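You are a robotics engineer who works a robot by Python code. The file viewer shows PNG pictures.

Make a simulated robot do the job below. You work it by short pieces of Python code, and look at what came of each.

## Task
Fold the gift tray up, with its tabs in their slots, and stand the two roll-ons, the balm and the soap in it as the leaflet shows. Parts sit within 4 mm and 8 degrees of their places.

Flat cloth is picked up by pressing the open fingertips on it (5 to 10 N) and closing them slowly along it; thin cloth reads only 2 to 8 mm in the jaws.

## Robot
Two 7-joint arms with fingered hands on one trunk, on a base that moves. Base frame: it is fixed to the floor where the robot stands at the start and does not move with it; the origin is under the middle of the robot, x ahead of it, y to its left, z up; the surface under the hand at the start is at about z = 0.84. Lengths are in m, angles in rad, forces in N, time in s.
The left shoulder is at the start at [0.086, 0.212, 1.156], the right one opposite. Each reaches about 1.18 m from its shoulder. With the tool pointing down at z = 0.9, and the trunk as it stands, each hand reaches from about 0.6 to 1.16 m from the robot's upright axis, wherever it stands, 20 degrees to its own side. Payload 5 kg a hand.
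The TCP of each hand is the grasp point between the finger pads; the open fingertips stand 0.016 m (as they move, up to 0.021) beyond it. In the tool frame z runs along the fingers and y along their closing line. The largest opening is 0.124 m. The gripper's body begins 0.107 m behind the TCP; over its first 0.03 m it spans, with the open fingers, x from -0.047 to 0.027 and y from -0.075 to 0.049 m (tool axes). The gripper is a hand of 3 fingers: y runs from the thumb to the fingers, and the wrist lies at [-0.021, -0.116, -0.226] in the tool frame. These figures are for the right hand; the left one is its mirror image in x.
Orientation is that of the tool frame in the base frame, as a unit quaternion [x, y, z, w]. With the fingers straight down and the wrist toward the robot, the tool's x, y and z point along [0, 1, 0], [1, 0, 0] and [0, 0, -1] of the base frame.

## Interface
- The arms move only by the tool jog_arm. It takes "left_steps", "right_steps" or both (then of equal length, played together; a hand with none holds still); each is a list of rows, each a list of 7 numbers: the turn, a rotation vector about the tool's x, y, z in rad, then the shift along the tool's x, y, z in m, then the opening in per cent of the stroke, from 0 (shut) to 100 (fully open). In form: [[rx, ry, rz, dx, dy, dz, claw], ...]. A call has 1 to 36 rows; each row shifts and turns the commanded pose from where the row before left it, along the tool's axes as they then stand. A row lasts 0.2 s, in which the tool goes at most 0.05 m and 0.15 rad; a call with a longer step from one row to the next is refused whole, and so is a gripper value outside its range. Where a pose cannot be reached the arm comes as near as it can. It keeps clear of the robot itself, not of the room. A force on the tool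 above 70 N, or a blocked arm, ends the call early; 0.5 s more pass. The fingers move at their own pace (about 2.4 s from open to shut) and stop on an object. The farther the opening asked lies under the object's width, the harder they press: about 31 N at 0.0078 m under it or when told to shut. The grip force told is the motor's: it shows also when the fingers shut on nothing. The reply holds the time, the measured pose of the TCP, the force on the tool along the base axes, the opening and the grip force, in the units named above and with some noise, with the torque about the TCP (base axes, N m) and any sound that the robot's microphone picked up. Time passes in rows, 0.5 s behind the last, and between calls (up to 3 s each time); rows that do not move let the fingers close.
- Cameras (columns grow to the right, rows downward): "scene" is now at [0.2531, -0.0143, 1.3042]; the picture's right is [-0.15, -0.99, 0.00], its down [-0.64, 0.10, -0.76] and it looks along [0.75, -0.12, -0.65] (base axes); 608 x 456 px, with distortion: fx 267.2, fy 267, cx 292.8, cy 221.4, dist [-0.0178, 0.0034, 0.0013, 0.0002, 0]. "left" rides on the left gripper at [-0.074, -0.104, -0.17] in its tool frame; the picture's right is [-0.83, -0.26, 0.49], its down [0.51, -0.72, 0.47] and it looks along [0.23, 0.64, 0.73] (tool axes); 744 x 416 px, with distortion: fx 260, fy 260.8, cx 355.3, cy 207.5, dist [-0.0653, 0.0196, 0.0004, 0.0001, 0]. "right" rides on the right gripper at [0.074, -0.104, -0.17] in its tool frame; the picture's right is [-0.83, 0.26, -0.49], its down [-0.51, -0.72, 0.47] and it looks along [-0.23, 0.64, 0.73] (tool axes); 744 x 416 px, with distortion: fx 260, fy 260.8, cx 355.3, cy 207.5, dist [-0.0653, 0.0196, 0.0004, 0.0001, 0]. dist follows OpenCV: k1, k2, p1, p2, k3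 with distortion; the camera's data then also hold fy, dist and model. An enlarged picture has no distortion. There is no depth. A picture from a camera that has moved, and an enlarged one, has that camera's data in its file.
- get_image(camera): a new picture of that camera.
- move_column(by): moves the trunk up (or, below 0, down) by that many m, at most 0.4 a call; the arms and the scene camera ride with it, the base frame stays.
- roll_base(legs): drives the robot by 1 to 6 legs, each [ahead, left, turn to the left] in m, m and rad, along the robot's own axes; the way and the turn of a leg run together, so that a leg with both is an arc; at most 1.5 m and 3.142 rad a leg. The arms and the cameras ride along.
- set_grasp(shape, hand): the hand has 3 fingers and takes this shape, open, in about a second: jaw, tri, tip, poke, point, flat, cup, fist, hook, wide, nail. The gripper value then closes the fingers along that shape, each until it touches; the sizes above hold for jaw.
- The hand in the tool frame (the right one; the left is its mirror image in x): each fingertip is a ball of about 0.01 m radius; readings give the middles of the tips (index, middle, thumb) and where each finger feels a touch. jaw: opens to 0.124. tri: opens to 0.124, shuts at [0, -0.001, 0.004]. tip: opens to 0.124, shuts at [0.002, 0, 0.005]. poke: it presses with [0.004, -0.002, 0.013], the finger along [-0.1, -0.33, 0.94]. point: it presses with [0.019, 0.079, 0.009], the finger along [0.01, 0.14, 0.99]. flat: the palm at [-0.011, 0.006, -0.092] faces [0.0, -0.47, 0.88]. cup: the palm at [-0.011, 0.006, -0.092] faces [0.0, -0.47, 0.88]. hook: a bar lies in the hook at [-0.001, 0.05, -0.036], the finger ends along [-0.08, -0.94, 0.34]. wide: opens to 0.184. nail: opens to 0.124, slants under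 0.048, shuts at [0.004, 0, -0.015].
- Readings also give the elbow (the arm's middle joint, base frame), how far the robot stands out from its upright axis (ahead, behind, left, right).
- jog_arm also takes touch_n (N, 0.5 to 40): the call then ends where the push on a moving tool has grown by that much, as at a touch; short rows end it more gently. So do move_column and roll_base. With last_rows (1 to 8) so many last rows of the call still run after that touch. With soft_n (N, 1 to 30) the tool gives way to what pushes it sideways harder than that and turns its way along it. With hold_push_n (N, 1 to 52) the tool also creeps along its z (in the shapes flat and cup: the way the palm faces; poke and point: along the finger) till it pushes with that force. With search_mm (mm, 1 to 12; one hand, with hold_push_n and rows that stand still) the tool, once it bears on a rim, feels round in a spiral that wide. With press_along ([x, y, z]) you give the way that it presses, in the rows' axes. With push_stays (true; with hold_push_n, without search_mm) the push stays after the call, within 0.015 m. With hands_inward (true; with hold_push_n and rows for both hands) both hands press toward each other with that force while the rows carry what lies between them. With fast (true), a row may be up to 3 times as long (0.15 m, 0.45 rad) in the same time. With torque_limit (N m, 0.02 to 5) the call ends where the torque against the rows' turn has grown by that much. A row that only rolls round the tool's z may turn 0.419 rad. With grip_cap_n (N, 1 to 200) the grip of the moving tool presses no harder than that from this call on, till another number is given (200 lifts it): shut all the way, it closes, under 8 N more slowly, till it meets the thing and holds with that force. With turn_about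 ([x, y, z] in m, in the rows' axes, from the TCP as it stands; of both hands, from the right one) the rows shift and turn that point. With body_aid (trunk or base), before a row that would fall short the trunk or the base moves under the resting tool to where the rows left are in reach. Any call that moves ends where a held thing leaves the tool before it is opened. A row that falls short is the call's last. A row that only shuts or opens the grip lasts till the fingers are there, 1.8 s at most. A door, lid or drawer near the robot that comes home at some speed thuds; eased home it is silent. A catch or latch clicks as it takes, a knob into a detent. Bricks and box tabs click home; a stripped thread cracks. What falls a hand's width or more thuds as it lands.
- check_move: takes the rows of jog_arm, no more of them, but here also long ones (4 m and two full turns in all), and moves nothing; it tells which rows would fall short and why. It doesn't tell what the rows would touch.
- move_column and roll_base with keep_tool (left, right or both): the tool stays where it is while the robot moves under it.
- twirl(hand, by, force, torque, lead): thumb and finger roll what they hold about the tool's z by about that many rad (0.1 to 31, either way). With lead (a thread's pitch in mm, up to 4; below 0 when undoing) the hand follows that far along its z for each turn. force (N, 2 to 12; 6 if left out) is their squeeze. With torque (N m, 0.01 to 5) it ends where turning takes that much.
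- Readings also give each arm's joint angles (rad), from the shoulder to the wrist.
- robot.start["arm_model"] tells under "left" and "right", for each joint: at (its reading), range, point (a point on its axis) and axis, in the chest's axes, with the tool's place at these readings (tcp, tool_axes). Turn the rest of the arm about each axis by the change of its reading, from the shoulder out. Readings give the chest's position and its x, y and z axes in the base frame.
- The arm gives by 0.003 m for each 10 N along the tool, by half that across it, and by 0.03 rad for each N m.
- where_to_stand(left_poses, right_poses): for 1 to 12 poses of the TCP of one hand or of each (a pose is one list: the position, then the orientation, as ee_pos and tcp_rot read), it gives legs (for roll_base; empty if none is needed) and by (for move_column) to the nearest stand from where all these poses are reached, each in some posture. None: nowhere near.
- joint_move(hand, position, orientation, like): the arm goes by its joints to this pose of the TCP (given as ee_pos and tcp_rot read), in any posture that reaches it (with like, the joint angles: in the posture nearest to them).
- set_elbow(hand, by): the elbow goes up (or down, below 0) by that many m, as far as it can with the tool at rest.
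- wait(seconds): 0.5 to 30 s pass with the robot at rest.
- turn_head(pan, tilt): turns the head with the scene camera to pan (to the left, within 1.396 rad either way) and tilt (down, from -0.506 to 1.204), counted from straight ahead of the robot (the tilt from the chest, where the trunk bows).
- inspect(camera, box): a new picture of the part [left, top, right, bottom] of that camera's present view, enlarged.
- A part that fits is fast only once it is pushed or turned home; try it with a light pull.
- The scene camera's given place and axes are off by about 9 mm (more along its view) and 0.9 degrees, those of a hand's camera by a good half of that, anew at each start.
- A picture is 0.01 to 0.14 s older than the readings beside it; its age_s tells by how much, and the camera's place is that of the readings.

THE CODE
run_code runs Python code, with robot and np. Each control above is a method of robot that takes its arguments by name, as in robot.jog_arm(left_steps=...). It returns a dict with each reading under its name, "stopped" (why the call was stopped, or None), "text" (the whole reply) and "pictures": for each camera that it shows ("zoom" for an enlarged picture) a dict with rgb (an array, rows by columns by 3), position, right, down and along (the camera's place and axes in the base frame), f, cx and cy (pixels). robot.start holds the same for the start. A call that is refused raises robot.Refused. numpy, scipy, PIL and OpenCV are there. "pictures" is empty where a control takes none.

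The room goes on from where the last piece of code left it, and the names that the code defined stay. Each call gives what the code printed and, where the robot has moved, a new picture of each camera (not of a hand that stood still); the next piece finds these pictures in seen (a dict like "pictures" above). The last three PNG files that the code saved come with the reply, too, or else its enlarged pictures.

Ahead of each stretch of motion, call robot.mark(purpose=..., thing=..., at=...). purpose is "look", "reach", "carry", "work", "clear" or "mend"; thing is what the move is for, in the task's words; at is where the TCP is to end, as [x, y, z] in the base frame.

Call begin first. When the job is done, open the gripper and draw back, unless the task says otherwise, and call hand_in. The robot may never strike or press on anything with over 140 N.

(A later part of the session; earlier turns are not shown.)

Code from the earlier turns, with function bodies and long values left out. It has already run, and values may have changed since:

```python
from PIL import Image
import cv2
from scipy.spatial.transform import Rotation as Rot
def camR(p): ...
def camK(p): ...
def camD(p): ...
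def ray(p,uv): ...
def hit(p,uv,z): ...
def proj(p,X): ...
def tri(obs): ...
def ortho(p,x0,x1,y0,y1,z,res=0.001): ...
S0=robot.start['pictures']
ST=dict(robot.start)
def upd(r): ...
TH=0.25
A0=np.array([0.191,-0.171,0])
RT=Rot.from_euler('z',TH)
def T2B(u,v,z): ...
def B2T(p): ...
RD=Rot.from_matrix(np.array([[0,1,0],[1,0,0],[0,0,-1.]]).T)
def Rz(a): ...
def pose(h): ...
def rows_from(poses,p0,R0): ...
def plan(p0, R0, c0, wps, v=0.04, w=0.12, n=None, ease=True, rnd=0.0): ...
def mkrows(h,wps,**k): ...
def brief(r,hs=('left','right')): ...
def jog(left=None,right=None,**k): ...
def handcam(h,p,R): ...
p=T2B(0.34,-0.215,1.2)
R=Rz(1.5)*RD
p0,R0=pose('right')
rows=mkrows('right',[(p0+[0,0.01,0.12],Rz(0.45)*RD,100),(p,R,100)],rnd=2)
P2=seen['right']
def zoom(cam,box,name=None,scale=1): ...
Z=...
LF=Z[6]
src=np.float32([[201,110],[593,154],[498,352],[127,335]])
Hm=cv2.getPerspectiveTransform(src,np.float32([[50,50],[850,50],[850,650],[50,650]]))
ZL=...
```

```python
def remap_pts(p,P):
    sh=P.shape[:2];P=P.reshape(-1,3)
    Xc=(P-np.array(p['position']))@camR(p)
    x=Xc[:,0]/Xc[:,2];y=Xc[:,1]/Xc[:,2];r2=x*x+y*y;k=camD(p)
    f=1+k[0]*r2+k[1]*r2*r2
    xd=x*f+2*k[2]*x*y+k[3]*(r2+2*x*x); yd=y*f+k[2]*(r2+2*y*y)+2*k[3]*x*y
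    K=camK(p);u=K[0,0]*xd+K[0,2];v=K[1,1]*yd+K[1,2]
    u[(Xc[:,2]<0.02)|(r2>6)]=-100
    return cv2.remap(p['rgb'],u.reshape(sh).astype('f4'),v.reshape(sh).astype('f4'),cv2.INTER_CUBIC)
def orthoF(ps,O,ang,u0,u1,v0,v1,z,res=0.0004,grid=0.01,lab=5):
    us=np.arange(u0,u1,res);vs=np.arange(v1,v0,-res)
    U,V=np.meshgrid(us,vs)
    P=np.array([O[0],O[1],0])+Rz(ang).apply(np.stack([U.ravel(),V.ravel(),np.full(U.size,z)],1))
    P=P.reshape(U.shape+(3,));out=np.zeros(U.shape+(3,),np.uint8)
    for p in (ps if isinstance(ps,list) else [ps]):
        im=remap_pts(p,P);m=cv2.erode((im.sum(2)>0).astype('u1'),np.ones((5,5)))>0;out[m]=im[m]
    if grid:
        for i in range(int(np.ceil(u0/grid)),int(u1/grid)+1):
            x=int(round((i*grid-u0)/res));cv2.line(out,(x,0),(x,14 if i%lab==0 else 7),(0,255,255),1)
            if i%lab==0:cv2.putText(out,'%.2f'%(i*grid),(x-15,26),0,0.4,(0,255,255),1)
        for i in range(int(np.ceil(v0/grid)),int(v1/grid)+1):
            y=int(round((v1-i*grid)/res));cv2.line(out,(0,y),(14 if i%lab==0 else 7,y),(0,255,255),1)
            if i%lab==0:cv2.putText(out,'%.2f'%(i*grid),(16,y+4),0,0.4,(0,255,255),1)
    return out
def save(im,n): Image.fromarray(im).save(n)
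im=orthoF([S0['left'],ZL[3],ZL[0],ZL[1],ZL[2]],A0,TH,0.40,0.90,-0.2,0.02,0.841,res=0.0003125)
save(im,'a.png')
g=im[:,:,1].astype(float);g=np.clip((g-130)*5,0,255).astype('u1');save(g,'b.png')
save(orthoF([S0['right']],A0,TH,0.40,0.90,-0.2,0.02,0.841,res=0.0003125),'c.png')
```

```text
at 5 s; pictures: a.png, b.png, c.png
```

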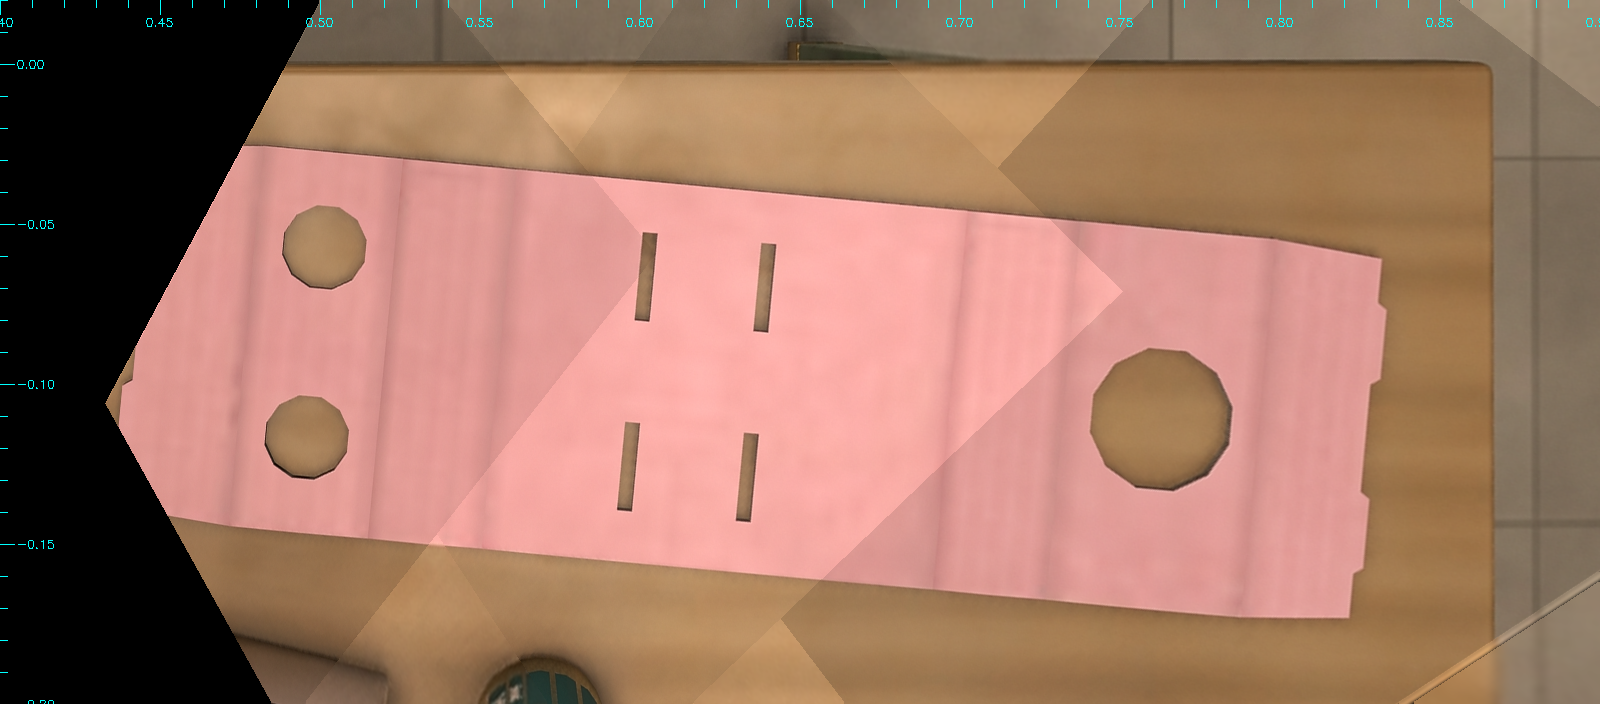

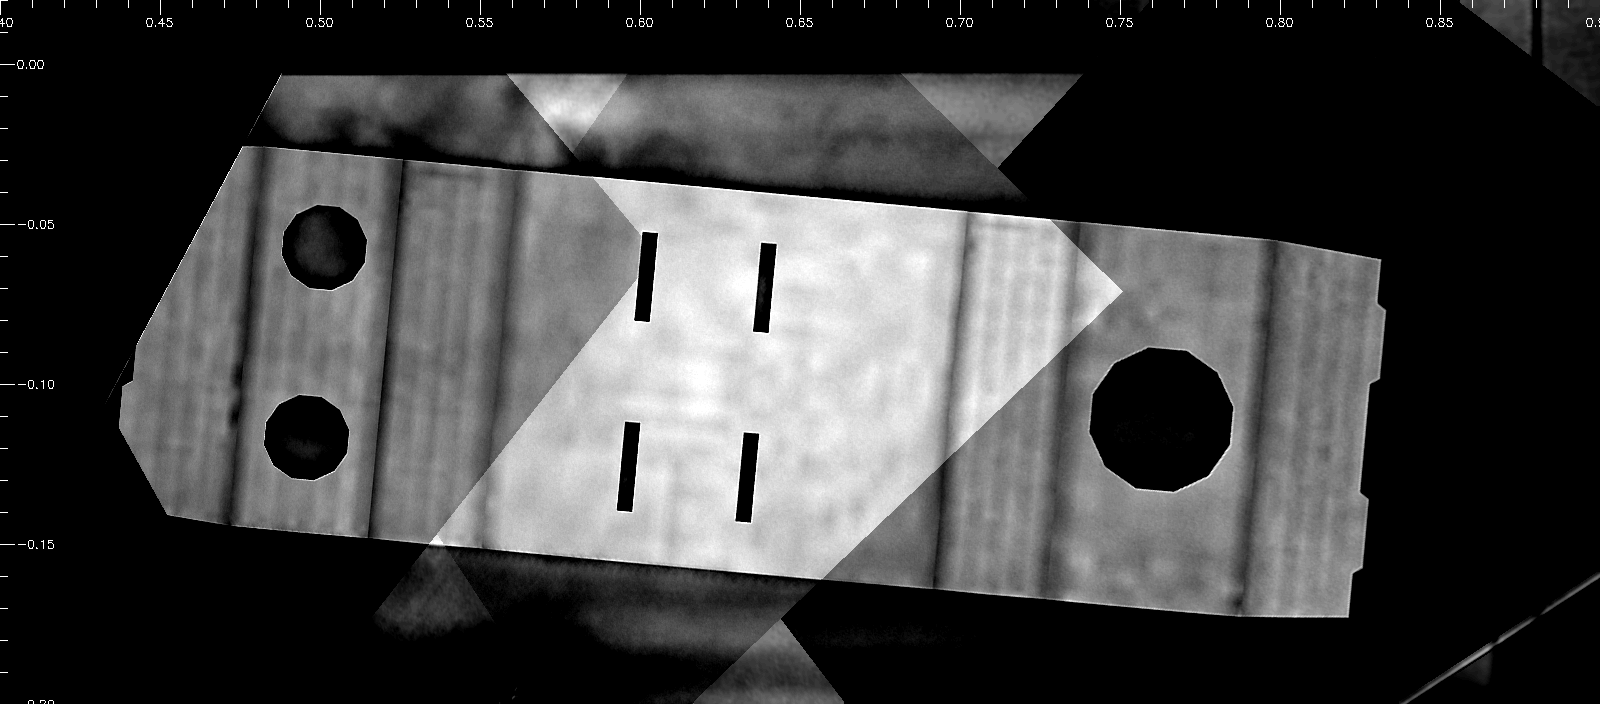

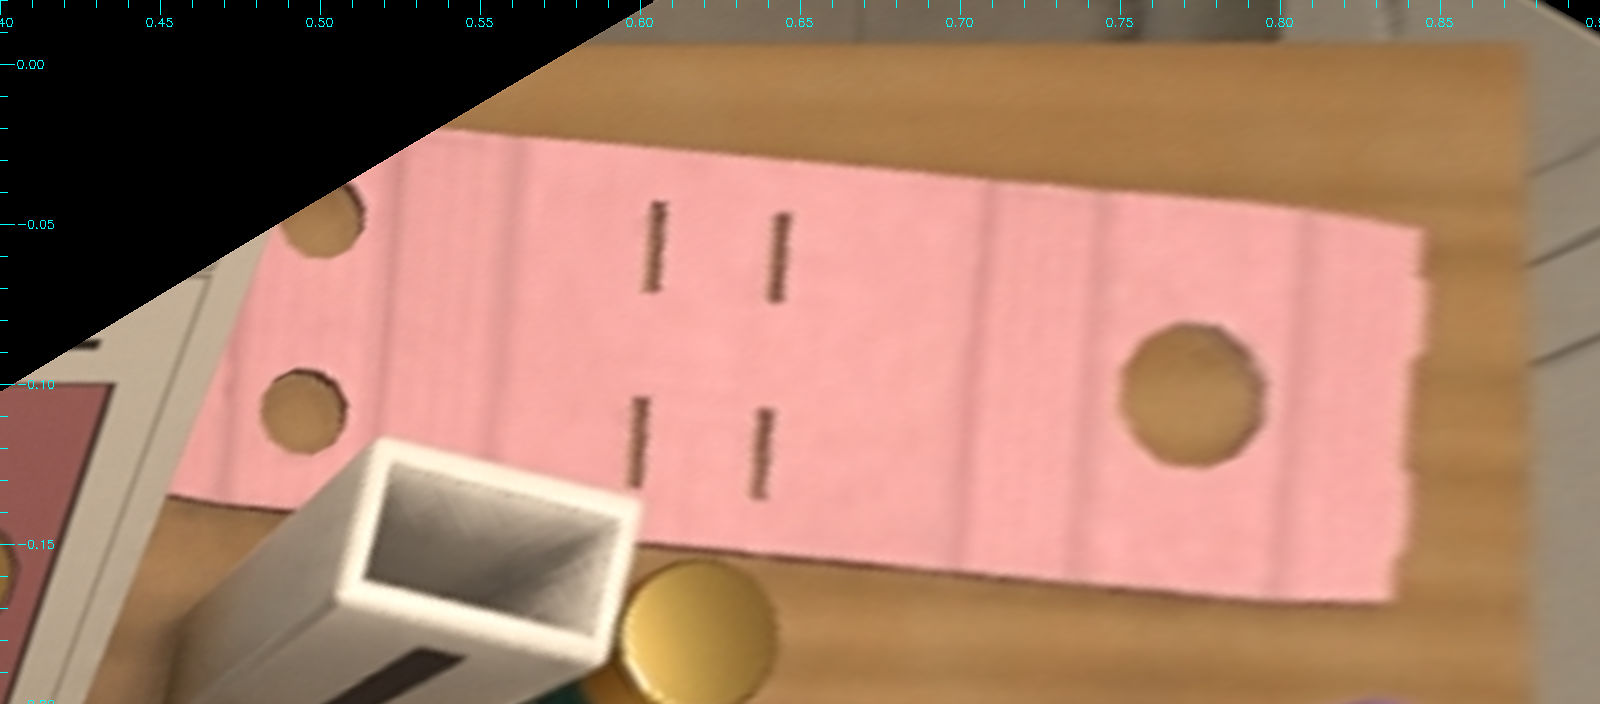

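```python
for uv in [(103,253),(85,300),(68,362),(48,420),(110,250),(245,212)]:
    print('scene floor',uv,B2T(hit(S0['scene'],uv,0)))
for uv in [(130,113),(280,160),(355,186)]:
    print('P2 floor',uv,B2T(hit(P2,uv,0)))
for uv in [(245,0),(300,28),(400,75),(470,108)]:
    print('P2 counter',uv,B2T(hit(P2,uv,0.9)))
for uv in [(145,311),(135,415)]:
    print('left counter',uv,B2T(hit(S0['left'],uv,0.9)))
print('robot',B2T([0,0,0]))
AM=robot.start['arm_model']
def fk(h,q,full=False):
    m=AM[h];R=np.eye(3);t=np.zeros(3);ax=[];pt=[]
    for i in range(7):
        a=np.array(m['axis'][i]);a=a/np.linalg.norm(a);p=np.array(m['point'][i])
        ax.append(R@a);pt.append(R@p+t)
        th=q[i]-m['at'][i];K=np.array([[0,-a[2],a[1]],[a[2],0,-a[0]],[-a[1],a[0],0]])
        Ri=np.eye(3)+np.sin(th)*K+(1-np.cos(th))*K@K
        t=t+R@(p-Ri@p);R=R@Ri
    P=R@np.array(m['tcp'])+t;Q=R@np.array(m['tool_axes']).T
    return (P,Q,np.array(ax),np.array(pt)) if full else (P,Q)
def chest(st=None):
    st=st or ST;return np.array(st['chest position']),np.array(st['chest axes']).T
cp,cR=chest()
P,Q,ax,pt=fk('right',ST['right_joint angles'],True)
print(cp+cR@P,ST['right_ee_pos'],ST['right_joint angles'],ST['right_elbow'],cp+pt@cR.T)
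print('joint axes in tool',ax@Q,'pts in tool',(pt-P)@Q)
print(ST['chest position'],ST['chest axes'])
z1=zoom('scene',[300,380,420,456],'a.png')
z2=zoom('right',[0,0,260,145],'b.png')
z2=zoom('right',[240,0,640,224],'c.png')
```

```text
scene floor (103, 253) [1.7132 0.8287 0.    ]
scene floor (85, 300) [1.3446 0.8838 0.    ]
scene floor (68, 362) [0.9901 0.9062 0.    ]
scene floor (48, 420) [0.7584 0.9372 0.    ]
scene floor (110, 250) [1.7257 0.7876 0.    ]
scene floor (245, 212) [ 1.7698 -0.1636  0.    ]
P2 floor (130, 113) [-0.3944  0.9085  0.    ]
P2 floor (280, 160) [0.454  0.9232 0.    ]
P2 floor (355, 186) [1.0358 0.9121 0.    ]
P2 counter (245, 0) [0.0916 0.7664 0.9   ]
P2 counter (300, 28) [0.2872 0.7784 0.9   ]
P2 counter (400, 75) [0.7629 0.8567 0.9   ]
P2 counter (470, 108) [1.2831 0.9618 0.9   ]
left counter (145, 311) [1.1899 0.7608 0.9   ]
left counter (135, 415) [0.9024 0.7558 0.9   ]
robot [-0.1428  0.2129  0.    ]
[ 0.5703 -0.2951  1.1989] [0.5716, -0.2933, 1.2001] [0.154, 2.028, 0.733, 1.883, 2.571, -1.285, -0.949] [0.2028, -0.6295, 1.3578] [[ 0.0851 -0.1289  1.1553]
 [ 0.0851 -0.2126  1.1553]
 [ 0.1106 -0.3415  1.2133]
 [ 0.2034 -0.6313  1.3574]
 [ 0.336  -0.58    1.39  ]
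 [ 0.5832 -0.4129  1.424 ]
 [ 0.5856 -0.3798  1.3802]]
joint axes in tool [[-0.0733 -0.9973 -0.0038]
 [ 0.9126 -0.0656 -0.4035]
 [-0.2434 -0.8803 -0.4073]
 [ 0.3665  0.3052 -0.8789]
 [-0.7798  0.6161 -0.1112]
 [-0.5825 -0.6491  0.4891]
 [-0.      0.6018  0.7986]] pts in tool [[ 0.4961  0.1299  0.0443]
 [ 0.4899  0.0464  0.044 ]
 [ 0.455  -0.08   -0.0145]
 [ 0.3413 -0.3617 -0.1598]
 [ 0.2128 -0.3007 -0.1921]
 [-0.0214 -0.1157 -0.2255]
 [-0.0214 -0.0827 -0.1816]]
[0.0683, -0.0009, 1.1661] [[0.8422, 0.0, -0.5392], [0.0001, 1.0, 0.0001], [0.5392, -0.0001, 0.8422]]
at 5 s; pictures: a.png, b.png, c.png
```

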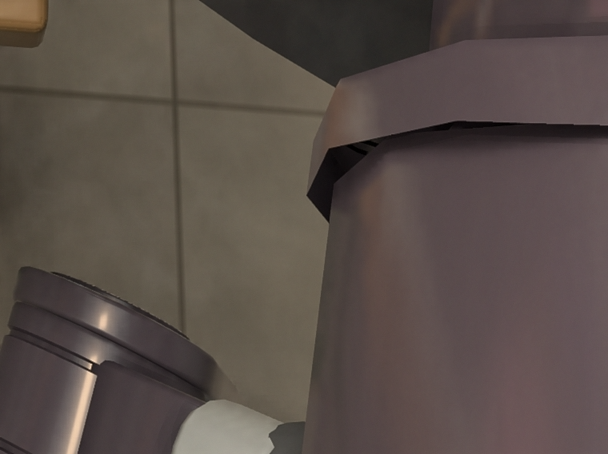

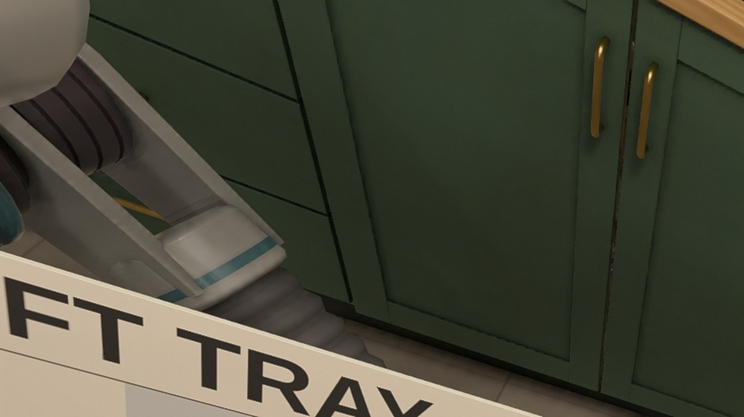

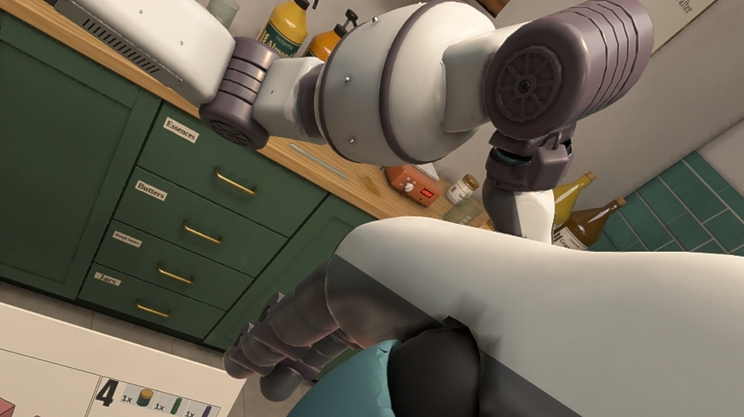

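```python
import time
from scipy.optimize import least_squares
LO={h:np.array(AM[h]['range'])[:,0] for h in AM};HI={h:np.array(AM[h]['range'])[:,1] for h in AM}
def ik(h,P,Q,q0,it=30,null=0.0):
    q=np.array(q0,float);mid=(LO[h]+HI[h])/2;half=(HI[h]-LO[h])/2
    for k in range(it):
        p,R,ax,pt=fk(h,q,True)
        E=Q@R.T;c=np.clip((np.trace(E)-1)/2,-1,1);an=np.arccos(c)
        w=np.array([E[2,1]-E[1,2],E[0,2]-E[2,0],E[1,0]-E[0,1]]);w=w*(an/max(np.linalg.norm(w),1e-9))
        e=np.r_[P-p,0.3*w]
        J=np.vstack([np.cross(ax,p-pt).T,0.3*ax.T])
        Ji=J.T@np.linalg.inv(J@J.T+1e-4*np.eye(6))
        dq=Ji@e
        if null and k<it-3:
            x=(q-mid)/half;g=-null*x**5
            dq+=(np.eye(7)-Ji@J)@g
        m=np.abs(dq).max()
        if m>0.4:dq*=0.4/m
        q=np.clip(q+dq,LO[h]+0.02,HI[h]-0.02)
        if not null and np.linalg.norm(e)<1e-4:break
    return q,np.linalg.norm(e)
# fold geometry in a frame with x along the blank, y across; sg=+1 big-hole wing, -1 two-hole wing
WG={1:dict(L=(0.0355,0.0612,0.0333)),-1:dict(L=(0.0355,0.0436,0.0333))}
def foldpose(sg,s0,a,thumb_up,yT,z0,g=0.017):
    L=WG[sg]['L'];c=np.cumsum(a)
    s=s0+sg*(L[0]*np.cos(c[0])+L[1]*np.cos(c[1])+g*np.cos(c[2]));z=z0+L[0]*np.sin(c[0])+L[1]*np.sin(c[1])+g*np.sin(c[2])
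    n=np.array([-sg*np.sin(c[2]),0,np.cos(c[2])])
    y=-n if thumb_up else n;zz=np.array([0,-1.,0]);x=np.cross(y,zz)
    return np.array([s,yT,z]),np.array([x,y,zz]).T
d2r=np.pi/180
AK=np.array([[0,0,0],[5,20,10],[45,25,20],[85,30,35],[90,55,65],[90,90,90]])*d2r
def aseq(n):
    ph=AK.sum(1);x=np.linspace(0,ph[-1],n);return np.array([np.interp(x,ph,AK[:,k]) for k in range(3)]).T
S0W={1:0.70,-1:0.559}
def segd(a,b,n=6): return a+np.linspace(0,1,n)[:,None]*(b-a)
def boxd(p,lo,hi): return np.linalg.norm(np.maximum(0,np.maximum(lo-p,p-hi)),axis=1)
def boardd(p,u0,u1,vb,vt):
    a=np.array([vb,.84]);b=np.array([vt,1.11]);t=np.clip((p[:,1:]-a)@(b-a)/((b-a)@(b-a)),0,1)
    d=np.linalg.norm(p[:,1:]-(a+t[:,None]*(b-a)),axis=1);du=np.maximum(0,np.maximum(u0-p[:,0],p[:,0]-u1));return np.hypot(d,du)
def roomd(p):
    return np.min([boxd(p,np.array([0,-.51,.8]),np.array([.87,0,.84])),boardd(p,0,.40,-.245,-.07),boardd(p,.17,.61,-.45,-.28),
      boxd(p,np.array([-2,.82,0]),np.array([3,2,.88])),boxd(p,np.array([-2,.92,0]),np.array([3,2,1.15])),boxd(p,np.array([-2,1.15,0]),np.array([3,2,2.5])),boxd(p,np.array([1.66,-2,0]),np.array([3,2,.92]))],0)
def stand(u,v,hd,cpos=(0.07,0,1.166),bow=0.569):
    Rb=Rz(hd).as_matrix();return np.array([u,v,0])+Rb@np.array(cpos),Rb@Rot.from_euler('y',bow).as_matrix(),np.array([u,v,0])
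rng=np.random.default_rng(0)
def evalpath(h,st,poses,ntry=8):
    c,C,b=st;best=[]
    for t in range(ntry):
        q=rng.uniform(LO[h]*.7,HI[h]*.7);q[3]=1.8;qs=[];ok=True
        for i,(P,Q) in enumerate(poses):
            q1,e=ik(h,C.T@(P-c),C.T@Q,q,it=40 if i==0 else 8,null=0.5)
            if e>3e-3 or (i and np.abs(q1-q).max()>1.0):ok=False;break
            q=q1;qs.append(q)
        if not ok:continue
        qs=np.array(qs);mg=np.minimum(qs-LO[h],HI[h]-qs).min();cl=1;sc=1
        for q in qs[::2]:
            pt=c+fk(h,q,True)[3]@C.T;S=np.vstack([segd(pt[2],pt[3]),segd(pt[3],pt[5])])
            cl=min(cl,roomd(S).min());S=S[2:]
            sc=min(sc,np.hypot(np.linalg.norm((S-b)[:,:2],axis=1),np.maximum(0,S[:,2]-c[2]-0.2)).min())
        best.append((min(mg,(cl-0.06)*4,(sc-0.22)*4),mg,cl,sc,qs))
    best.sort(key=lambda x:-x[0]);return best
t0=time.time()
for name,st in [('sym',stand(.63,.5,-np.pi/2)),('symhigh',stand(.63,.5,-np.pi/2,(0.03,0,1.38),0.1)),('now',stand(-.14,.21,-.25)),('diag',stand(0.05,.45,-.6)),('far',stand(1.27,.45,-2.5))]:
    for h in('left','right'):
        for sg in(1,-1):
            for tu in(True,False):
                poses=[foldpose(sg,S0W[sg],a,tu,0.018,0.841) for a in aseq(19)]
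                b=evalpath(h,st,poses,6)
                if b and b[0][0]>-0.1:print(name,h,sg,tu,np.round(b[0][:4],2),np.round(b[0][4][0],2),np.round(b[0][4][-1],2))
    print(time.time()-t0)
```

```text
0.6348979473114014
1.5208289623260498
now left 1 True [0.52 0.52 0.22 0.41] [ 1.46  0.32 -0.49  1.04  1.39 -1.34  2.05] [ 1.61  0.55 -1.2   1.11 -0.42  1.46 -0.13]
now left -1 True [0.38 0.38 0.18 0.37] [ 1.13  0.77 -0.82  2.13 -1.88  0.96 -0.37] [ 0.82  0.45 -0.47  1.88  0.87 -0.31  1.26]
2.175213575363159
diag left -1 True [-0.08  0.2   0.17  0.2 ] [ 0.97  0.5  -0.87  2.32 -2.62  1.18  0.23] [ 0.48 -0.04 -0.29  2.1   0.08 -0.46  1.44]
3.0832669734954834
far right 1 True [0.23 0.23 0.13 0.41] [ 1.84  0.79 -1.76  2.29  0.38 -0.74 -2.12] [ 1.02  0.7  -0.94  2.01  2.46  0.71 -0.15]
3.785572052001953
at 5 s; pictures: none, as the robot has not moved
```

```python
t0=time.time();res=[]
FP={(sg,tu):[foldpose(sg,S0W[sg],a,tu,0.018,0.841) for a in aseq(19)] for sg in(1,-1) for tu in(True,False)}
cands=[(u,v,hd) for u in(-.15,-.05,.05,.15,.25) for v in(.25,.35,.45) for hd in(-.25,-.6,-.95)]+[(u,v,hd) for u in(1.05,1.2,1.33) for v in(.15,.3,.45) for hd in(-2.2,-2.55,-2.9)]
for cnd in cands:
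    st=stand(*cnd);h='left' if cnd[0]<.6 else 'right';o=[]
    for sg in(1,-1):
        for tu in(True,False):
            b=evalpath(h,st,FP[sg,tu],10)
            o.append(b[0][0] if b else -1)
    res.append((cnd,o))
    if min(max(o[:2]),max(o[2:]))>0.15:print(cnd,np.round(o,2))
print(time.time()-t0)
```

```text
(-0.15, 0.25, -0.25) [ 0.52 -1.    0.44  0.22]
(-0.15, 0.25, -0.6) [ 0.59 -1.    0.27 -1.  ]
(-0.15, 0.25, -0.95) [0.07 0.29 0.16 0.14]
(-0.15, 0.35, -0.25) [ 0.54 -1.    0.36 -1.  ]
(-0.15, 0.35, -0.6) [ 0.64 -1.    0.3  -1.  ]
(-0.15, 0.35, -0.95) [ 0.64 -1.    0.23  0.07]
(-0.15, 0.45, -0.25) [ 0.25 -1.    0.24 -1.  ]
(-0.15, 0.45, -0.6) [ 0.61 -1.    0.29  0.01]
(-0.15, 0.45, -0.95) [ 0.38 -1.    0.3   0.02]
(-0.05, 0.25, -0.25) [ 0.6   0.21  0.23 -1.  ]
(-0.05, 0.35, -0.25) [ 0.59  0.06  0.21 -0.21]
(-0.05, 0.35, -0.6) [ 0.52  0.05  0.18 -1.  ]
(-0.05, 0.45, -0.6) [ 0.39 -1.    0.22 -1.  ]
(-0.05, 0.45, -0.95) [ 0.46 -1.    0.16 -1.  ]
(0.05, 0.45, -0.6) [ 0.35 -1.    0.2  -1.  ]
(0.15, 0.45, -0.25) [ 0.2   0.13  0.21 -1.  ]
(1.2, 0.45, -2.55) [ 0.17 -1.    0.31 -1.  ]
(1.33, 0.15, -2.9) [0.16 0.15 0.57 0.32]
(1.33, 0.3, -2.9) [ 0.3  -1.    0.65  0.2 ]
(1.33, 0.45, -2.2) [ 0.17 -1.    0.48  0.03]
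(1.33, 0.45, -2.55) [ 0.23 -1.    0.52 -1.  ]
52.49246096611023
at 5 s; pictures: none, as the robot has not moved
```

```python
AK=np.array([[0,0,0],[5,20,15],[45,25,35],[85,30,60],[90,55,88],[90,90,90]])*d2r
def tb(P,Q): return T2B(*P),RT*Rot.from_matrix(Q)
def chk(h,wps,show=300):
    p,R=pose(h);rows=rows_from([(a,b,50) for a,b in wps],p,R)
    r=robot.check_move(**{h+'_steps':rows});return r
t0=time.time()
for sg in(1,-1):
  for tu in(True,False):
    ps=[tb(*foldpose(sg,S0W[sg]+0.015,a,tu,0.018,0.841)) for a in aseq(13)]
    pre=(ps[0][0]+RT.apply([0,0.06,0.03]),ps[0][1])
    r=chk('left',[pre]+ps);print(sg,tu,r['text'][:700]);print(time.time()-t0)
print(r.keys())
```

```text
1 True every row is in reach
left fingertips at the last pose, as now bent (base frame): [[0.752, -0.012, 0.85], [0.752, -0.013, 0.875], [0.89, 0.025, 0.859]]
0.16380763053894043
1 False left hand would fall short: row 1, 2, 3, 4, 5, 6, 7, 8, 9, 10, 11, 12, 13, 14 (row 1: the arm is stretched; short by 0.012 m and 0.07 rad; another posture of the arm reaches the last pose; with body_aid the robot looks for a place from which the rows are in reach)
left fingertips at the last pose, as now bent (base frame): [[0.889, 0.023, 0.868], [0.889, 0.022, 0.843], [0.75, -0.011, 0.859]]
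0.5821528434753418
-1 True left hand would fall short: row 7, 8, 9, 10, 11, 12, 13, 14 (row 7: joint 5, 7 at its end (1 is at the shoulder); short by 0.025 m and 0.401 rad; another posture of the arm reaches the last pose; with body_aid the robot looks for a place from which the rows are in reach)
left fingertips at the last pose, as now bent (base frame): [[0.854, 0.014, 0.868], [0.854, 0.013, 0.843], [0.715, -0.02, 0.859]]
0.9118249416351318
-1 False every row is in reach
left fingertips at the last pose, as now bent (base frame): [[0.717, -0.021, 0.85], [0.717, -0.022, 0.875], [0.855, 0.016, 0.859]]
1.0116097927093506
dict_keys(['stopped', 'text', 'every row is in reach', 'left fingertips at the last pose, as now bent (base frame)', 'pictures'])
at 5 s; pictures: scene
```

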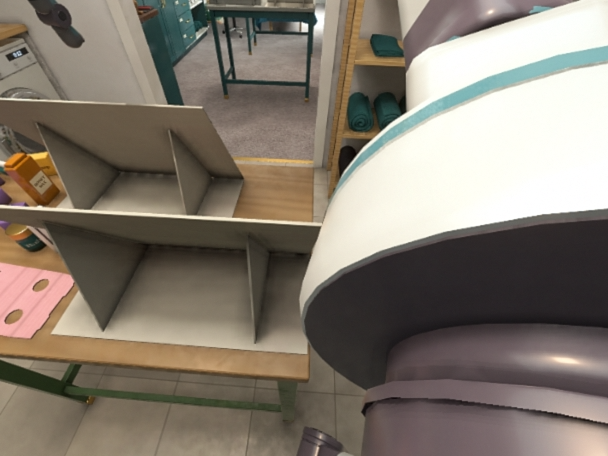

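```python
du=0.015
p2=[tb(*foldpose(1,S0W[1]+du,a,True,0.018,0.841)) for a in aseq(13)]
for tu in(True,False):
    p1=[tb(*foldpose(-1,S0W[-1]+du,a,tu,0.018,0.841)) for a in aseq(13)]
    out=lambda p,dz=0:(p[0]+RT.apply([0,0.05,dz]),p[1])
    r=chk('left',[out(p2[0],0.02)]+p2+[out(p2[-1]),out(p1[0])]+p1);print(tu,r['text'][:500])
cp,cR=chest()
def armpts(h,P,R,q0):
    q,e=ik(h,cR.T@(P-cp),cR.T@R.as_matrix(),q0,it=40)
    return q,e,B2T(cp+fk(h,q,True)[3]@cR.T)
q=ST['right_joint angles']
for yaw in(1.82,1.4,1.0,2.2):
  for (u,v,z) in[(0.59,-0.11,0.855),(0.59,-0.05,0.855),(0.685,-0.045,0.89)]:
    R=Rz(yaw)*RD;P=T2B(u,v,z)
    r=chk('right',[(T2B(u,v,1.15),R),(P,R)])
    q1,e,pt=armpts('right',P,R,q)
    S=np.vstack([segd(pt[2],pt[3],12),segd(pt[3],pt[5],20)])
    print(yaw,u,v,r['text'][:30].replace('\n',' '),np.round(q1,2),'elbow',np.round(pt[3],2),'wrist',np.round(pt[5],2),'clr',round(roomd(S).min(),3))
```

```text
True every row is in reach
left fingertips at the last pose, as now bent (base frame): [[0.854, 0.014, 0.868], [0.854, 0.013, 0.843], [0.715, -0.02, 0.859]]
False every row is in reach
left fingertips at the last pose, as now bent (base frame): [[0.716, -0.021, 0.85], [0.717, -0.022, 0.875], [0.854, 0.016, 0.859]]
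1.82 0.59 -0.11 every row is in reach right fi [-0.73  2.55  0.94  1.37  2.63 -1.02 -1.53] elbow [ 0.22 -0.35  1.24] wrist [ 0.61 -0.23  1.08] clr 0.023
1.82 0.59 -0.05 every row is in reach right fi [-0.79  2.55  1.07  1.43  2.49 -0.98 -1.37] elbow [ 0.22 -0.35  1.22] wrist [ 0.61 -0.18  1.08] clr 0.041
1.82 0.685 -0.045 right hand would fall short: r [-0.95  2.55  1.38  1.09  2.32 -1.23 -1.34] elbow [ 0.23 -0.35  1.17] wrist [ 0.67 -0.28  1.11] clr 0.017
1.4 0.59 -0.11 every row is in reach right fi [-0.63  2.51  0.81  1.54  2.61 -0.67 -1.16] elbow [ 0.19 -0.36  1.28] wrist [ 0.56 -0.22  1.08] clr 0.029
1.4 0.59 -0.05 every row is in reach right fi [-0.64  2.55  0.86  1.59  2.51 -0.61 -1.01] elbow [ 0.21 -0.35  1.28] wrist [ 0.56 -0.17  1.08] clr 0.062
1.4 0.685 -0.045 right hand would fall short: r [-0.85  2.55  1.21  1.28  2.3  -0.88 -0.93] elbow [ 0.23 -0.35  1.21] wrist [ 0.64 -0.22  1.12] clr 0.039
1.0 0.59 -0.11 every row is in reach right fi [-0.49  2.54  0.63  1.69  2.46 -0.34 -0.65] elbow [ 0.18 -0.35  1.33] wrist [ 0.52 -0.2   1.08] clr 0.05
1.0 0.59 -0.05 every row is in reach right fi [-0.53  2.55  0.72  1.74  2.15 -0.33 -0.29] elbow [ 0.19 -0.35  1.32] wrist [ 0.52 -0.16  1.08] clr 0.075
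1.0 0.685 -0.045 right hand would fall short: r [-0.73  2.55  1.04  1.44  2.09 -0.6  -0.35] elbow [ 0.22 -0.35  1.25] wrist [ 0.6  -0.18  1.12] clr 0.066
2.2 0.59 -0.11 right hand would fall short: r [-0.88  2.55  1.17  1.23  2.45 -1.35 -1.74] elbow [ 0.23 -0.35  1.19] wrist [ 0.64 -0.24  1.08] clr 0.007
2.2 0.59 -0.05 right hand would fall short: r [-0.93  2.55  1.27  1.29  2.37 -1.32 -1.62] elbow [ 0.23 -0.35  1.18] wrist [ 0.64 -0.21  1.08] clr 0.016
2.2 0.685 -0.045 right hand would fall short: r [-1.    2.55  1.46  0.96  2.28 -1.52 -1.65] elbow [ 0.23 -0.35  1.15] wrist [ 0.67 -0.33  1.12] clr 0.044
at 5 s; pictures: scene
```

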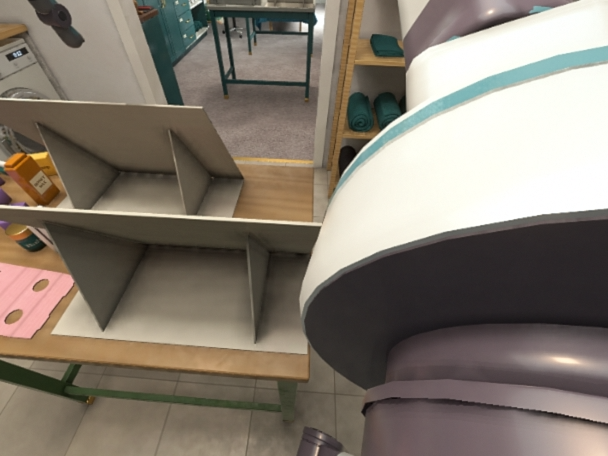

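```python
def track(h,st,poses,q,null=0.0):
    c,C=st[0],st[1];qs=[]
    for P,Q in poses:
        q,e=ik(h,C.T@(P-c),C.T@Q,q,it=6 if null else 12,null=null);qs.append((q,e))
    return np.array([a for a,b in qs]),max(b for a,b in qs)
p0=np.array(robot.start['right_ee_pos'])
pl=plan(p0,RD,100,[(p0+[0,0.01,0.12],Rz(0.45)*RD,100),(T2B(0.34,-0.215,1.2),Rz(1.5)*RD,100)],n=40)
for nl in(0,0.01,0.03,0.1,0.3):
    qs,e=track('right',(cp,cR),[(a,b.as_matrix()) for a,b,c in pl],robot.start['right_joint angles'],nl);print(nl,qs[-1],e)
print(ST['right_joint angles'])
RDm=RD.as_matrix()
def handpts(h,P,Q):
    s=1 if h=='right' else -1
    L=np.array([[-0.021*s,-0.116,-0.226],[-0.021*s,-0.083,-0.18],[-0.012*s,-0.04,-0.135],[0,-0.01,-0.1],[0.074*s,-0.104,-0.17],[0.04*s,-0.09,-0.175]])
    return P+L@Q.T
def armS(h,st,q):
    c,C,b=st;P,Q,ax,pt=fk(h,q,True);pt=c+pt@C.T
    return np.vstack([segd(pt[2],pt[3],8),segd(pt[3],pt[5],12)]),handpts(h,c+C@P,C@Q),pt
def swivels(h,st,P,Q,n=14):
    c,C,b=st;o=[]
    for t in range(n):
        q=rng.uniform(LO[h]*.8,HI[h]*.8);q[3]=1.6
        q,e=ik(h,C.T@(P-c),C.T@Q,q,it=30)
        if e<1e-3:
            S,Hn,pt=armS(h,st,q);o.append((roomd(S).min(),roomd(Hn).min(),np.minimum(q-LO[h],HI[h]-q).min(),pt[3],q))
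    return o
t0=time.time()
for cnd,dz in[((-.14,.21,-.25),0.2),((0,.45,-.6),0),((0,.45,-.6),.2),((0.1,.45,-.9),.2),((0.15,.45,-.6),.2),((0.15,.45,-.3),.2),((0.15,.45,-.3),.1)]:
    st=stand(*cnd,(0.07,0,1.166+dz));o=[]
    for sg in(1,-1):
        for tu in(True,False):
            b=evalpath('left',st,FP[sg,tu],10);o.append(b[0][0] if b else -1)
    print(cnd,dz,'fold',np.round(o,2))
    for yaw in(-1.57,-1.0,-.5,0,.8,1.57):
        Q=Rz(yaw).as_matrix()@RDm;s=''
        for P in[(0.59,-0.11,.855),(0.59,-0.05,.855),(0.685,-.045,.89)]:
            o=[x for x in swivels('right',st,np.array(P),Q) if x[2]>0.12]
            if o:
                x=max(o,key=lambda x:x[0]);s+=' | arm %.2f hand %.2f mg %.2f el %s'%(x[0],x[1],x[2],np.round(x[3],2))
            else:s+=' | none'
        print('   ',yaw,s)
print(time.time()-t0)
```

```text
0 [ 0.1468  2.036   0.7371  1.8733  2.5726 -1.2881 -0.9547] 6.02737159864035e-05
0.01 [ 0.111   2.0195  0.788   1.8733  2.5505 -1.3016 -0.9333] 7.769820124257644e-12
0.03 [ 0.0511  1.9962  0.8703  1.8733  2.5179 -1.3227 -0.9019] 2.0914351393305992e-11
0.1 [-0.0832  1.9588  1.0464  1.8734  2.4588 -1.365  -0.845 ] 4.0006402061939417e-10
0.3 [-0.2094  1.9365  1.2058  1.8736  2.4138 -1.4007 -0.8019] 1.2381741322258856e-09
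[0.154, 2.028, 0.733, 1.883, 2.571, -1.285, -0.949]
(-0.14, 0.21, -0.25) 0.2 fold [-1.   -1.    0.41  0.2 ]
    -1.57  | none | none | none
    -1.0  | none | none | none
    -0.5  | none | none | none
    0  | none | none | none
    0.8  | none | none | none
    1.57  | none | none | none
(0, 0.45, -0.6) 0 fold [ 0.41 -1.    0.26 -1.  ]
    -1.57  | none | none | none
    -1.0  | none | none | none
    -0.5  | none | none | none
    0  | none | none | none
    0.8  | none | none | none
    1.57  | none | none | none
(0, 0.45, -0.6) 0.2 fold [ 0.37 -1.    0.41 -1.  ]
    -1.57  | none | none | none
    -1.0  | none | none | none
    -0.5  | none | none | none
    0  | none | none | none
    0.8  | none | none | none
    1.57  | none | none | none
(0.1, 0.45, -0.9) 0.2 fold [ 0.2  -1.    0.34 -1.  ]
    -1.57  | none | none | none
    -1.0  | none | none | none
    -0.5  | none | none | none
    0  | none | none | none
    0.8  | none | none | none
    1.57  | none | none | none
(0.15, 0.45, -0.6) 0.2 fold [ 0.1  -1.    0.33 -1.  ]
    -1.57  | none | none | none
    -1.0  | none | none | none
    -0.5  | none | none | none
    0  | none | none | none
    0.8  | none | none | none
    1.57  | none | none | none
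(0.15, 0.45, -0.3) 0.2 fold [ 0.09 -1.   -0.11 -1.  ]
    -1.57  | none | none | none
    -1.0  | none | none | none
    -0.5  | none | none | none
    0  | none | none | none
    0.8  | none | none | none
    1.57  | none | none | none
(0.15, 0.45, -0.3) 0.1 fold [ 0.12 -1.    0.24 -1.  ]
    -1.57  | none | none | none
    -1.0  | none | none | none
    -0.5  | none | none | none
    0  | none | none | none
    0.8  | none | none | none
    1.57  | none | none | none
15.998921632766724
at 5 s; pictures: none, as the robot has not moved
```

```python
for h in AM: AM[h]['tool_axes']=Rot.from_matrix(np.array(AM[h]['tool_axes']).T).as_matrix().T
def chest(st=None):
    st=st or ST;return np.array(st['chest position']),Rot.from_matrix(np.array(st['chest axes']).T).as_matrix()
cp,cR=chest()
t0=time.time()
for cnd,dz in[((-.14,.21,-.25),0.),((-.05,.25,-.25),0.2),((0,.45,-.6),0),((0,.45,-.6),.2),((0.1,.45,-.9),.2),((0.1,.45,-.6),.2)]:
    st=stand(*cnd,(0.07,0,1.166+dz));o=[]
    for sg in(1,-1):
        for tu in(True,False):
            b=evalpath('left',st,FP[sg,tu],10);o.append(b[0][0] if b else -1)
    print(cnd,dz,'fold',np.round(o,2))
    for yaw in(-1.57,-1.0,-.5,0,.8,1.57):
        Q=Rz(yaw).as_matrix()@RDm;s=''
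        for P in[(0.59,-0.11,.855),(0.59,-0.05,.855),(0.685,-.045,.89)]:
            o=[x for x in swivels('right',st,np.array(P),Q,30) if x[2]>0.12]
            if o:
                x=max(o,key=lambda x:x[0]);s+=' | arm %.2f hand %.2f mg %.2f el %s'%(x[0],x[1],x[2],np.round(x[3],2))
            else:s+=' | none'
        print('   ',yaw,s)
print(time.time()-t0)
```

```text
(-0.14, 0.21, -0.25) 0.0 fold [ 0.52 -1.    0.38  0.24]
    -1.57  | arm 0.08 hand 0.11 mg 0.29 el [ 0.28 -0.29  1.23] | arm 0.09 hand 0.12 mg 0.32 el [ 0.3  -0.21  1.3 ] | none
    -1.0  | arm 0.06 hand 0.12 mg 0.37 el [ 0.24 -0.32  1.28] | none | arm 0.09 hand 0.15 mg 0.44 el [ 0.3  -0.23  1.28]
    -0.5  | arm 0.03 hand 0.08 mg 0.27 el [ 0.16 -0.35  0.95] | arm 0.03 hand 0.10 mg 0.40 el [ 0.24 -0.33  1.28] | arm 0.10 hand 0.15 mg 0.34 el [ 0.27 -0.27  1.31]
    0  | arm 0.06 hand 0.08 mg 0.16 el [ 0.17 -0.4   1.26] | arm 0.02 hand 0.08 mg 0.53 el [ 0.16 -0.35  0.93] | arm 0.03 hand 0.15 mg 0.61 el [ 0.23 -0.31  0.98]
    0.8  | arm 0.04 hand 0.06 mg 0.60 el [ 0.14 -0.34  0.91] | arm 0.07 hand 0.08 mg 0.13 el [ 0.2  -0.36  1.28] | arm 0.06 hand 0.14 mg 0.70 el [ 0.24 -0.35  1.2 ]
    1.57  | arm 0.04 hand 0.06 mg 0.34 el [ 0.2  -0.32  0.95] | arm 0.03 hand 0.12 mg 0.44 el [ 0.21 -0.32  0.96] | arm 0.08 hand 0.14 mg 0.44 el [ 0.29 -0.27  1.23]
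(-0.05, 0.25, -0.25) 0.2 fold [ 0.48 -1.    0.54  0.09]
    -1.57  | arm 0.12 hand 0.12 mg 0.17 el [0.17 0.09 0.92] | none | arm 0.21 hand 0.15 mg 0.23 el [ 0.42 -0.17  1.4 ]
    -1.0  | arm 0.07 hand 0.12 mg 0.54 el [ 0.28 -0.35  1.28] | arm 0.08 hand 0.12 mg 0.39 el [ 0.34 -0.29  1.33] | arm 0.17 hand 0.15 mg 0.26 el [ 0.39 -0.23  1.4 ]
    -0.5  | arm 0.04 hand 0.08 mg 0.48 el [ 0.08 -0.04  0.89] | arm 0.09 hand 0.10 mg 0.14 el [0.1  0.12 0.9 ] | arm 0.11 hand 0.15 mg 0.20 el [0.18 0.07 0.92]
    0  | arm 0.05 hand 0.08 mg 0.59 el [ 0.07 -0.3   1.01] | arm 0.06 hand 0.08 mg 0.16 el [ 0.26 -0.36  1.34] | arm 0.08 hand 0.15 mg 0.75 el [ 0.25 -0.35  1.22]
    0.8  | arm 0.05 hand 0.06 mg 0.15 el [ 0.27 -0.36  1.41] | arm 0.06 hand 0.08 mg 0.36 el [ 0.11 -0.26  0.99] | arm 0.09 hand 0.14 mg 0.65 el [ 0.28 -0.35  1.3 ]
    1.57  | arm 0.06 hand 0.06 mg 0.26 el [ 0.18 -0.23  1.  ] | arm 0.08 hand 0.12 mg 0.41 el [ 0.18 -0.25  1.01] | arm 0.10 hand 0.14 mg 0.63 el [ 0.33 -0.3   1.3 ]
(0, 0.45, -0.6) 0 fold [ 0.42 -1.    0.26 -1.  ]
    -1.57  | none | none | none
    -1.0  | arm 0.08 hand 0.12 mg 0.18 el [0.22 0.11 0.77] | arm 0.01 hand 0.12 mg 0.23 el [ 0.14 -0.19  0.99] | arm 0.13 hand 0.15 mg 0.16 el [0.29 0.14 0.82]
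    -0.5  | arm 0.05 hand 0.08 mg 0.23 el [0.21 0.09 0.77] | arm 0.10 hand 0.10 mg 0.12 el [0.24 0.19 0.77] | arm 0.09 hand 0.15 mg 0.24 el [0.27 0.11 0.81]
    0  | arm 0.06 hand 0.08 mg 0.18 el [ 0.08 -0.23  1.25] | arm 0.07 hand 0.08 mg 0.12 el [0.25 0.17 0.78] | arm 0.04 hand 0.15 mg 0.50 el [ 0.19 -0.1   0.89]
    0.8  | arm 0.07 hand 0.06 mg 0.13 el [ 0.1  -0.22  1.22] | arm 0.07 hand 0.08 mg 0.14 el [ 0.1  -0.23  1.19] | arm 0.08 hand 0.14 mg 0.63 el [ 0.19 -0.19  1.21]
    1.57  | arm 0.06 hand 0.06 mg 0.47 el [ 0.18 -0.2   1.18] | arm 0.11 hand 0.12 mg 0.17 el [ 0.22 -0.15  1.29] | arm 0.08 hand 0.14 mg 0.34 el [ 0.27 -0.13  1.2 ]
(0, 0.45, -0.6) 0.2 fold [ 0.38 -1.    0.41 -1.  ]
    -1.57  | arm 0.16 hand 0.12 mg 0.19 el [0.19 0.19 0.94] | arm 0.13 hand 0.12 mg 0.13 el [0.15 0.08 0.94] | arm 0.20 hand 0.15 mg 0.21 el [0.25 0.15 0.98]
    -1.0  | arm 0.11 hand 0.12 mg 0.13 el [0.18 0.23 0.93] | arm 0.15 hand 0.12 mg 0.15 el [0.15 0.24 0.92] | arm 0.18 hand 0.15 mg 0.16 el [0.21 0.16 0.96]
    -0.5  | arm 0.06 hand 0.08 mg 0.35 el [0.12 0.14 0.92] | arm 0.10 hand 0.10 mg 0.32 el [0.11 0.17 0.91] | arm 0.14 hand 0.15 mg 0.17 el [0.21 0.18 0.95]
    0  | arm 0.07 hand 0.08 mg 0.55 el [ 0.1  -0.23  1.3 ] | arm 0.06 hand 0.08 mg 0.21 el [0.16 0.19 0.92] | arm 0.10 hand 0.15 mg 0.42 el [ 0.21 -0.18  1.35]
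    0.8  | arm 0.08 hand 0.06 mg 1.01 el [ 0.09 -0.19  1.16] | arm 0.09 hand 0.08 mg 0.66 el [ 0.13 -0.21  1.27] | arm 0.14 hand 0.14 mg 0.16 el [ 0.26 -0.14  1.38]
    1.57  | arm 0.03 hand 0.06 mg 0.35 el [ 0.18 -0.12  1.11] | arm 0.11 hand 0.12 mg 0.43 el [ 0.22 -0.17  1.29] | arm 0.10 hand 0.14 mg 0.60 el [ 0.28 -0.1   1.23]
(0.1, 0.45, -0.9) 0.2 fold [ 0.21 -1.    0.34 -1.  ]
    -1.57  | arm 0.16 hand 0.12 mg 0.13 el [0.2  0.21 0.93] | arm 0.20 hand 0.12 mg 0.19 el [0.18 0.2  0.92] | arm 0.08 hand 0.15 mg 0.31 el [ 0.27 -0.11  1.22]
    -1.0  | arm 0.11 hand 0.12 mg 0.29 el [0.15 0.16 0.91] | arm 0.14 hand 0.12 mg 0.42 el [0.11 0.12 0.91] | arm 0.13 hand 0.15 mg 0.39 el [0.19 0.05 0.97]
    -0.5  | arm 0.07 hand 0.08 mg 0.18 el [0.17 0.2  0.91] | arm 0.10 hand 0.10 mg 0.18 el [0.15 0.23 0.9 ] | arm 0.12 hand 0.15 mg 0.30 el [0.18 0.11 0.94]
    0  | arm 0.06 hand 0.08 mg 0.65 el [ 0.08 -0.21  1.27] | arm 0.06 hand 0.08 mg 0.30 el [0.14 0.16 0.91] | arm 0.11 hand 0.15 mg 0.39 el [ 0.22 -0.17  1.36]
    0.8  | arm 0.07 hand 0.06 mg 0.61 el [ 0.13 -0.2   1.28] | arm 0.10 hand 0.08 mg 0.45 el [ 0.15 -0.2   1.32] | arm 0.14 hand 0.14 mg 0.33 el [ 0.25 -0.15  1.36]
    1.57  | arm 0.06 hand 0.06 mg 0.51 el [ 0.18 -0.15  1.17] | arm 0.09 hand 0.12 mg 0.68 el [ 0.18 -0.16  1.2 ] | arm 0.11 hand 0.14 mg 0.46 el [ 0.29 -0.11  1.25]
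(0.1, 0.45, -0.6) 0.2 fold [ 0.18 -1.    0.35 -1.  ]
    -1.57  | arm 0.17 hand 0.12 mg 0.21 el [0.22 0.22 0.91] | arm 0.21 hand 0.12 mg 0.18 el [0.21 0.25 0.9 ] | arm 0.23 hand 0.15 mg 0.16 el [0.29 0.21 0.94]
    -1.0  | arm 0.12 hand 0.12 mg 0.13 el [0.22 0.26 0.91] | arm 0.10 hand 0.12 mg 0.36 el [ 0.09 -0.01  0.94] | arm 0.20 hand 0.15 mg 0.17 el [0.25 0.23 0.92]
    -0.5  | arm 0.07 hand 0.08 mg 0.16 el [0.22 0.24 0.91] | arm 0.09 hand 0.10 mg 0.52 el [0.1  0.12 0.89] | arm 0.16 hand 0.15 mg 0.12 el [0.26 0.24 0.92]
    0  | arm 0.06 hand 0.08 mg 0.68 el [ 0.06 -0.23  1.21] | arm 0.06 hand 0.08 mg 0.53 el [0.11 0.1  0.9 ] | arm 0.13 hand 0.15 mg 0.14 el [0.28 0.21 0.93]
    0.8  | arm 0.07 hand 0.06 mg 0.77 el [ 0.09 -0.21  1.15] | arm 0.11 hand 0.08 mg 0.16 el [ 0.19 -0.23  1.36] | arm 0.12 hand 0.14 mg 0.66 el [ 0.21 -0.22  1.25]
    1.57  | arm 0.06 hand 0.06 mg 0.58 el [ 0.18 -0.2   1.17] | arm 0.10 hand 0.12 mg 0.82 el [ 0.2  -0.21  1.23] | arm 0.12 hand 0.14 mg 0.78 el [ 0.29 -0.18  1.27]
17.961918592453003
at 5 s; pictures: none, as the robot has not moved
```

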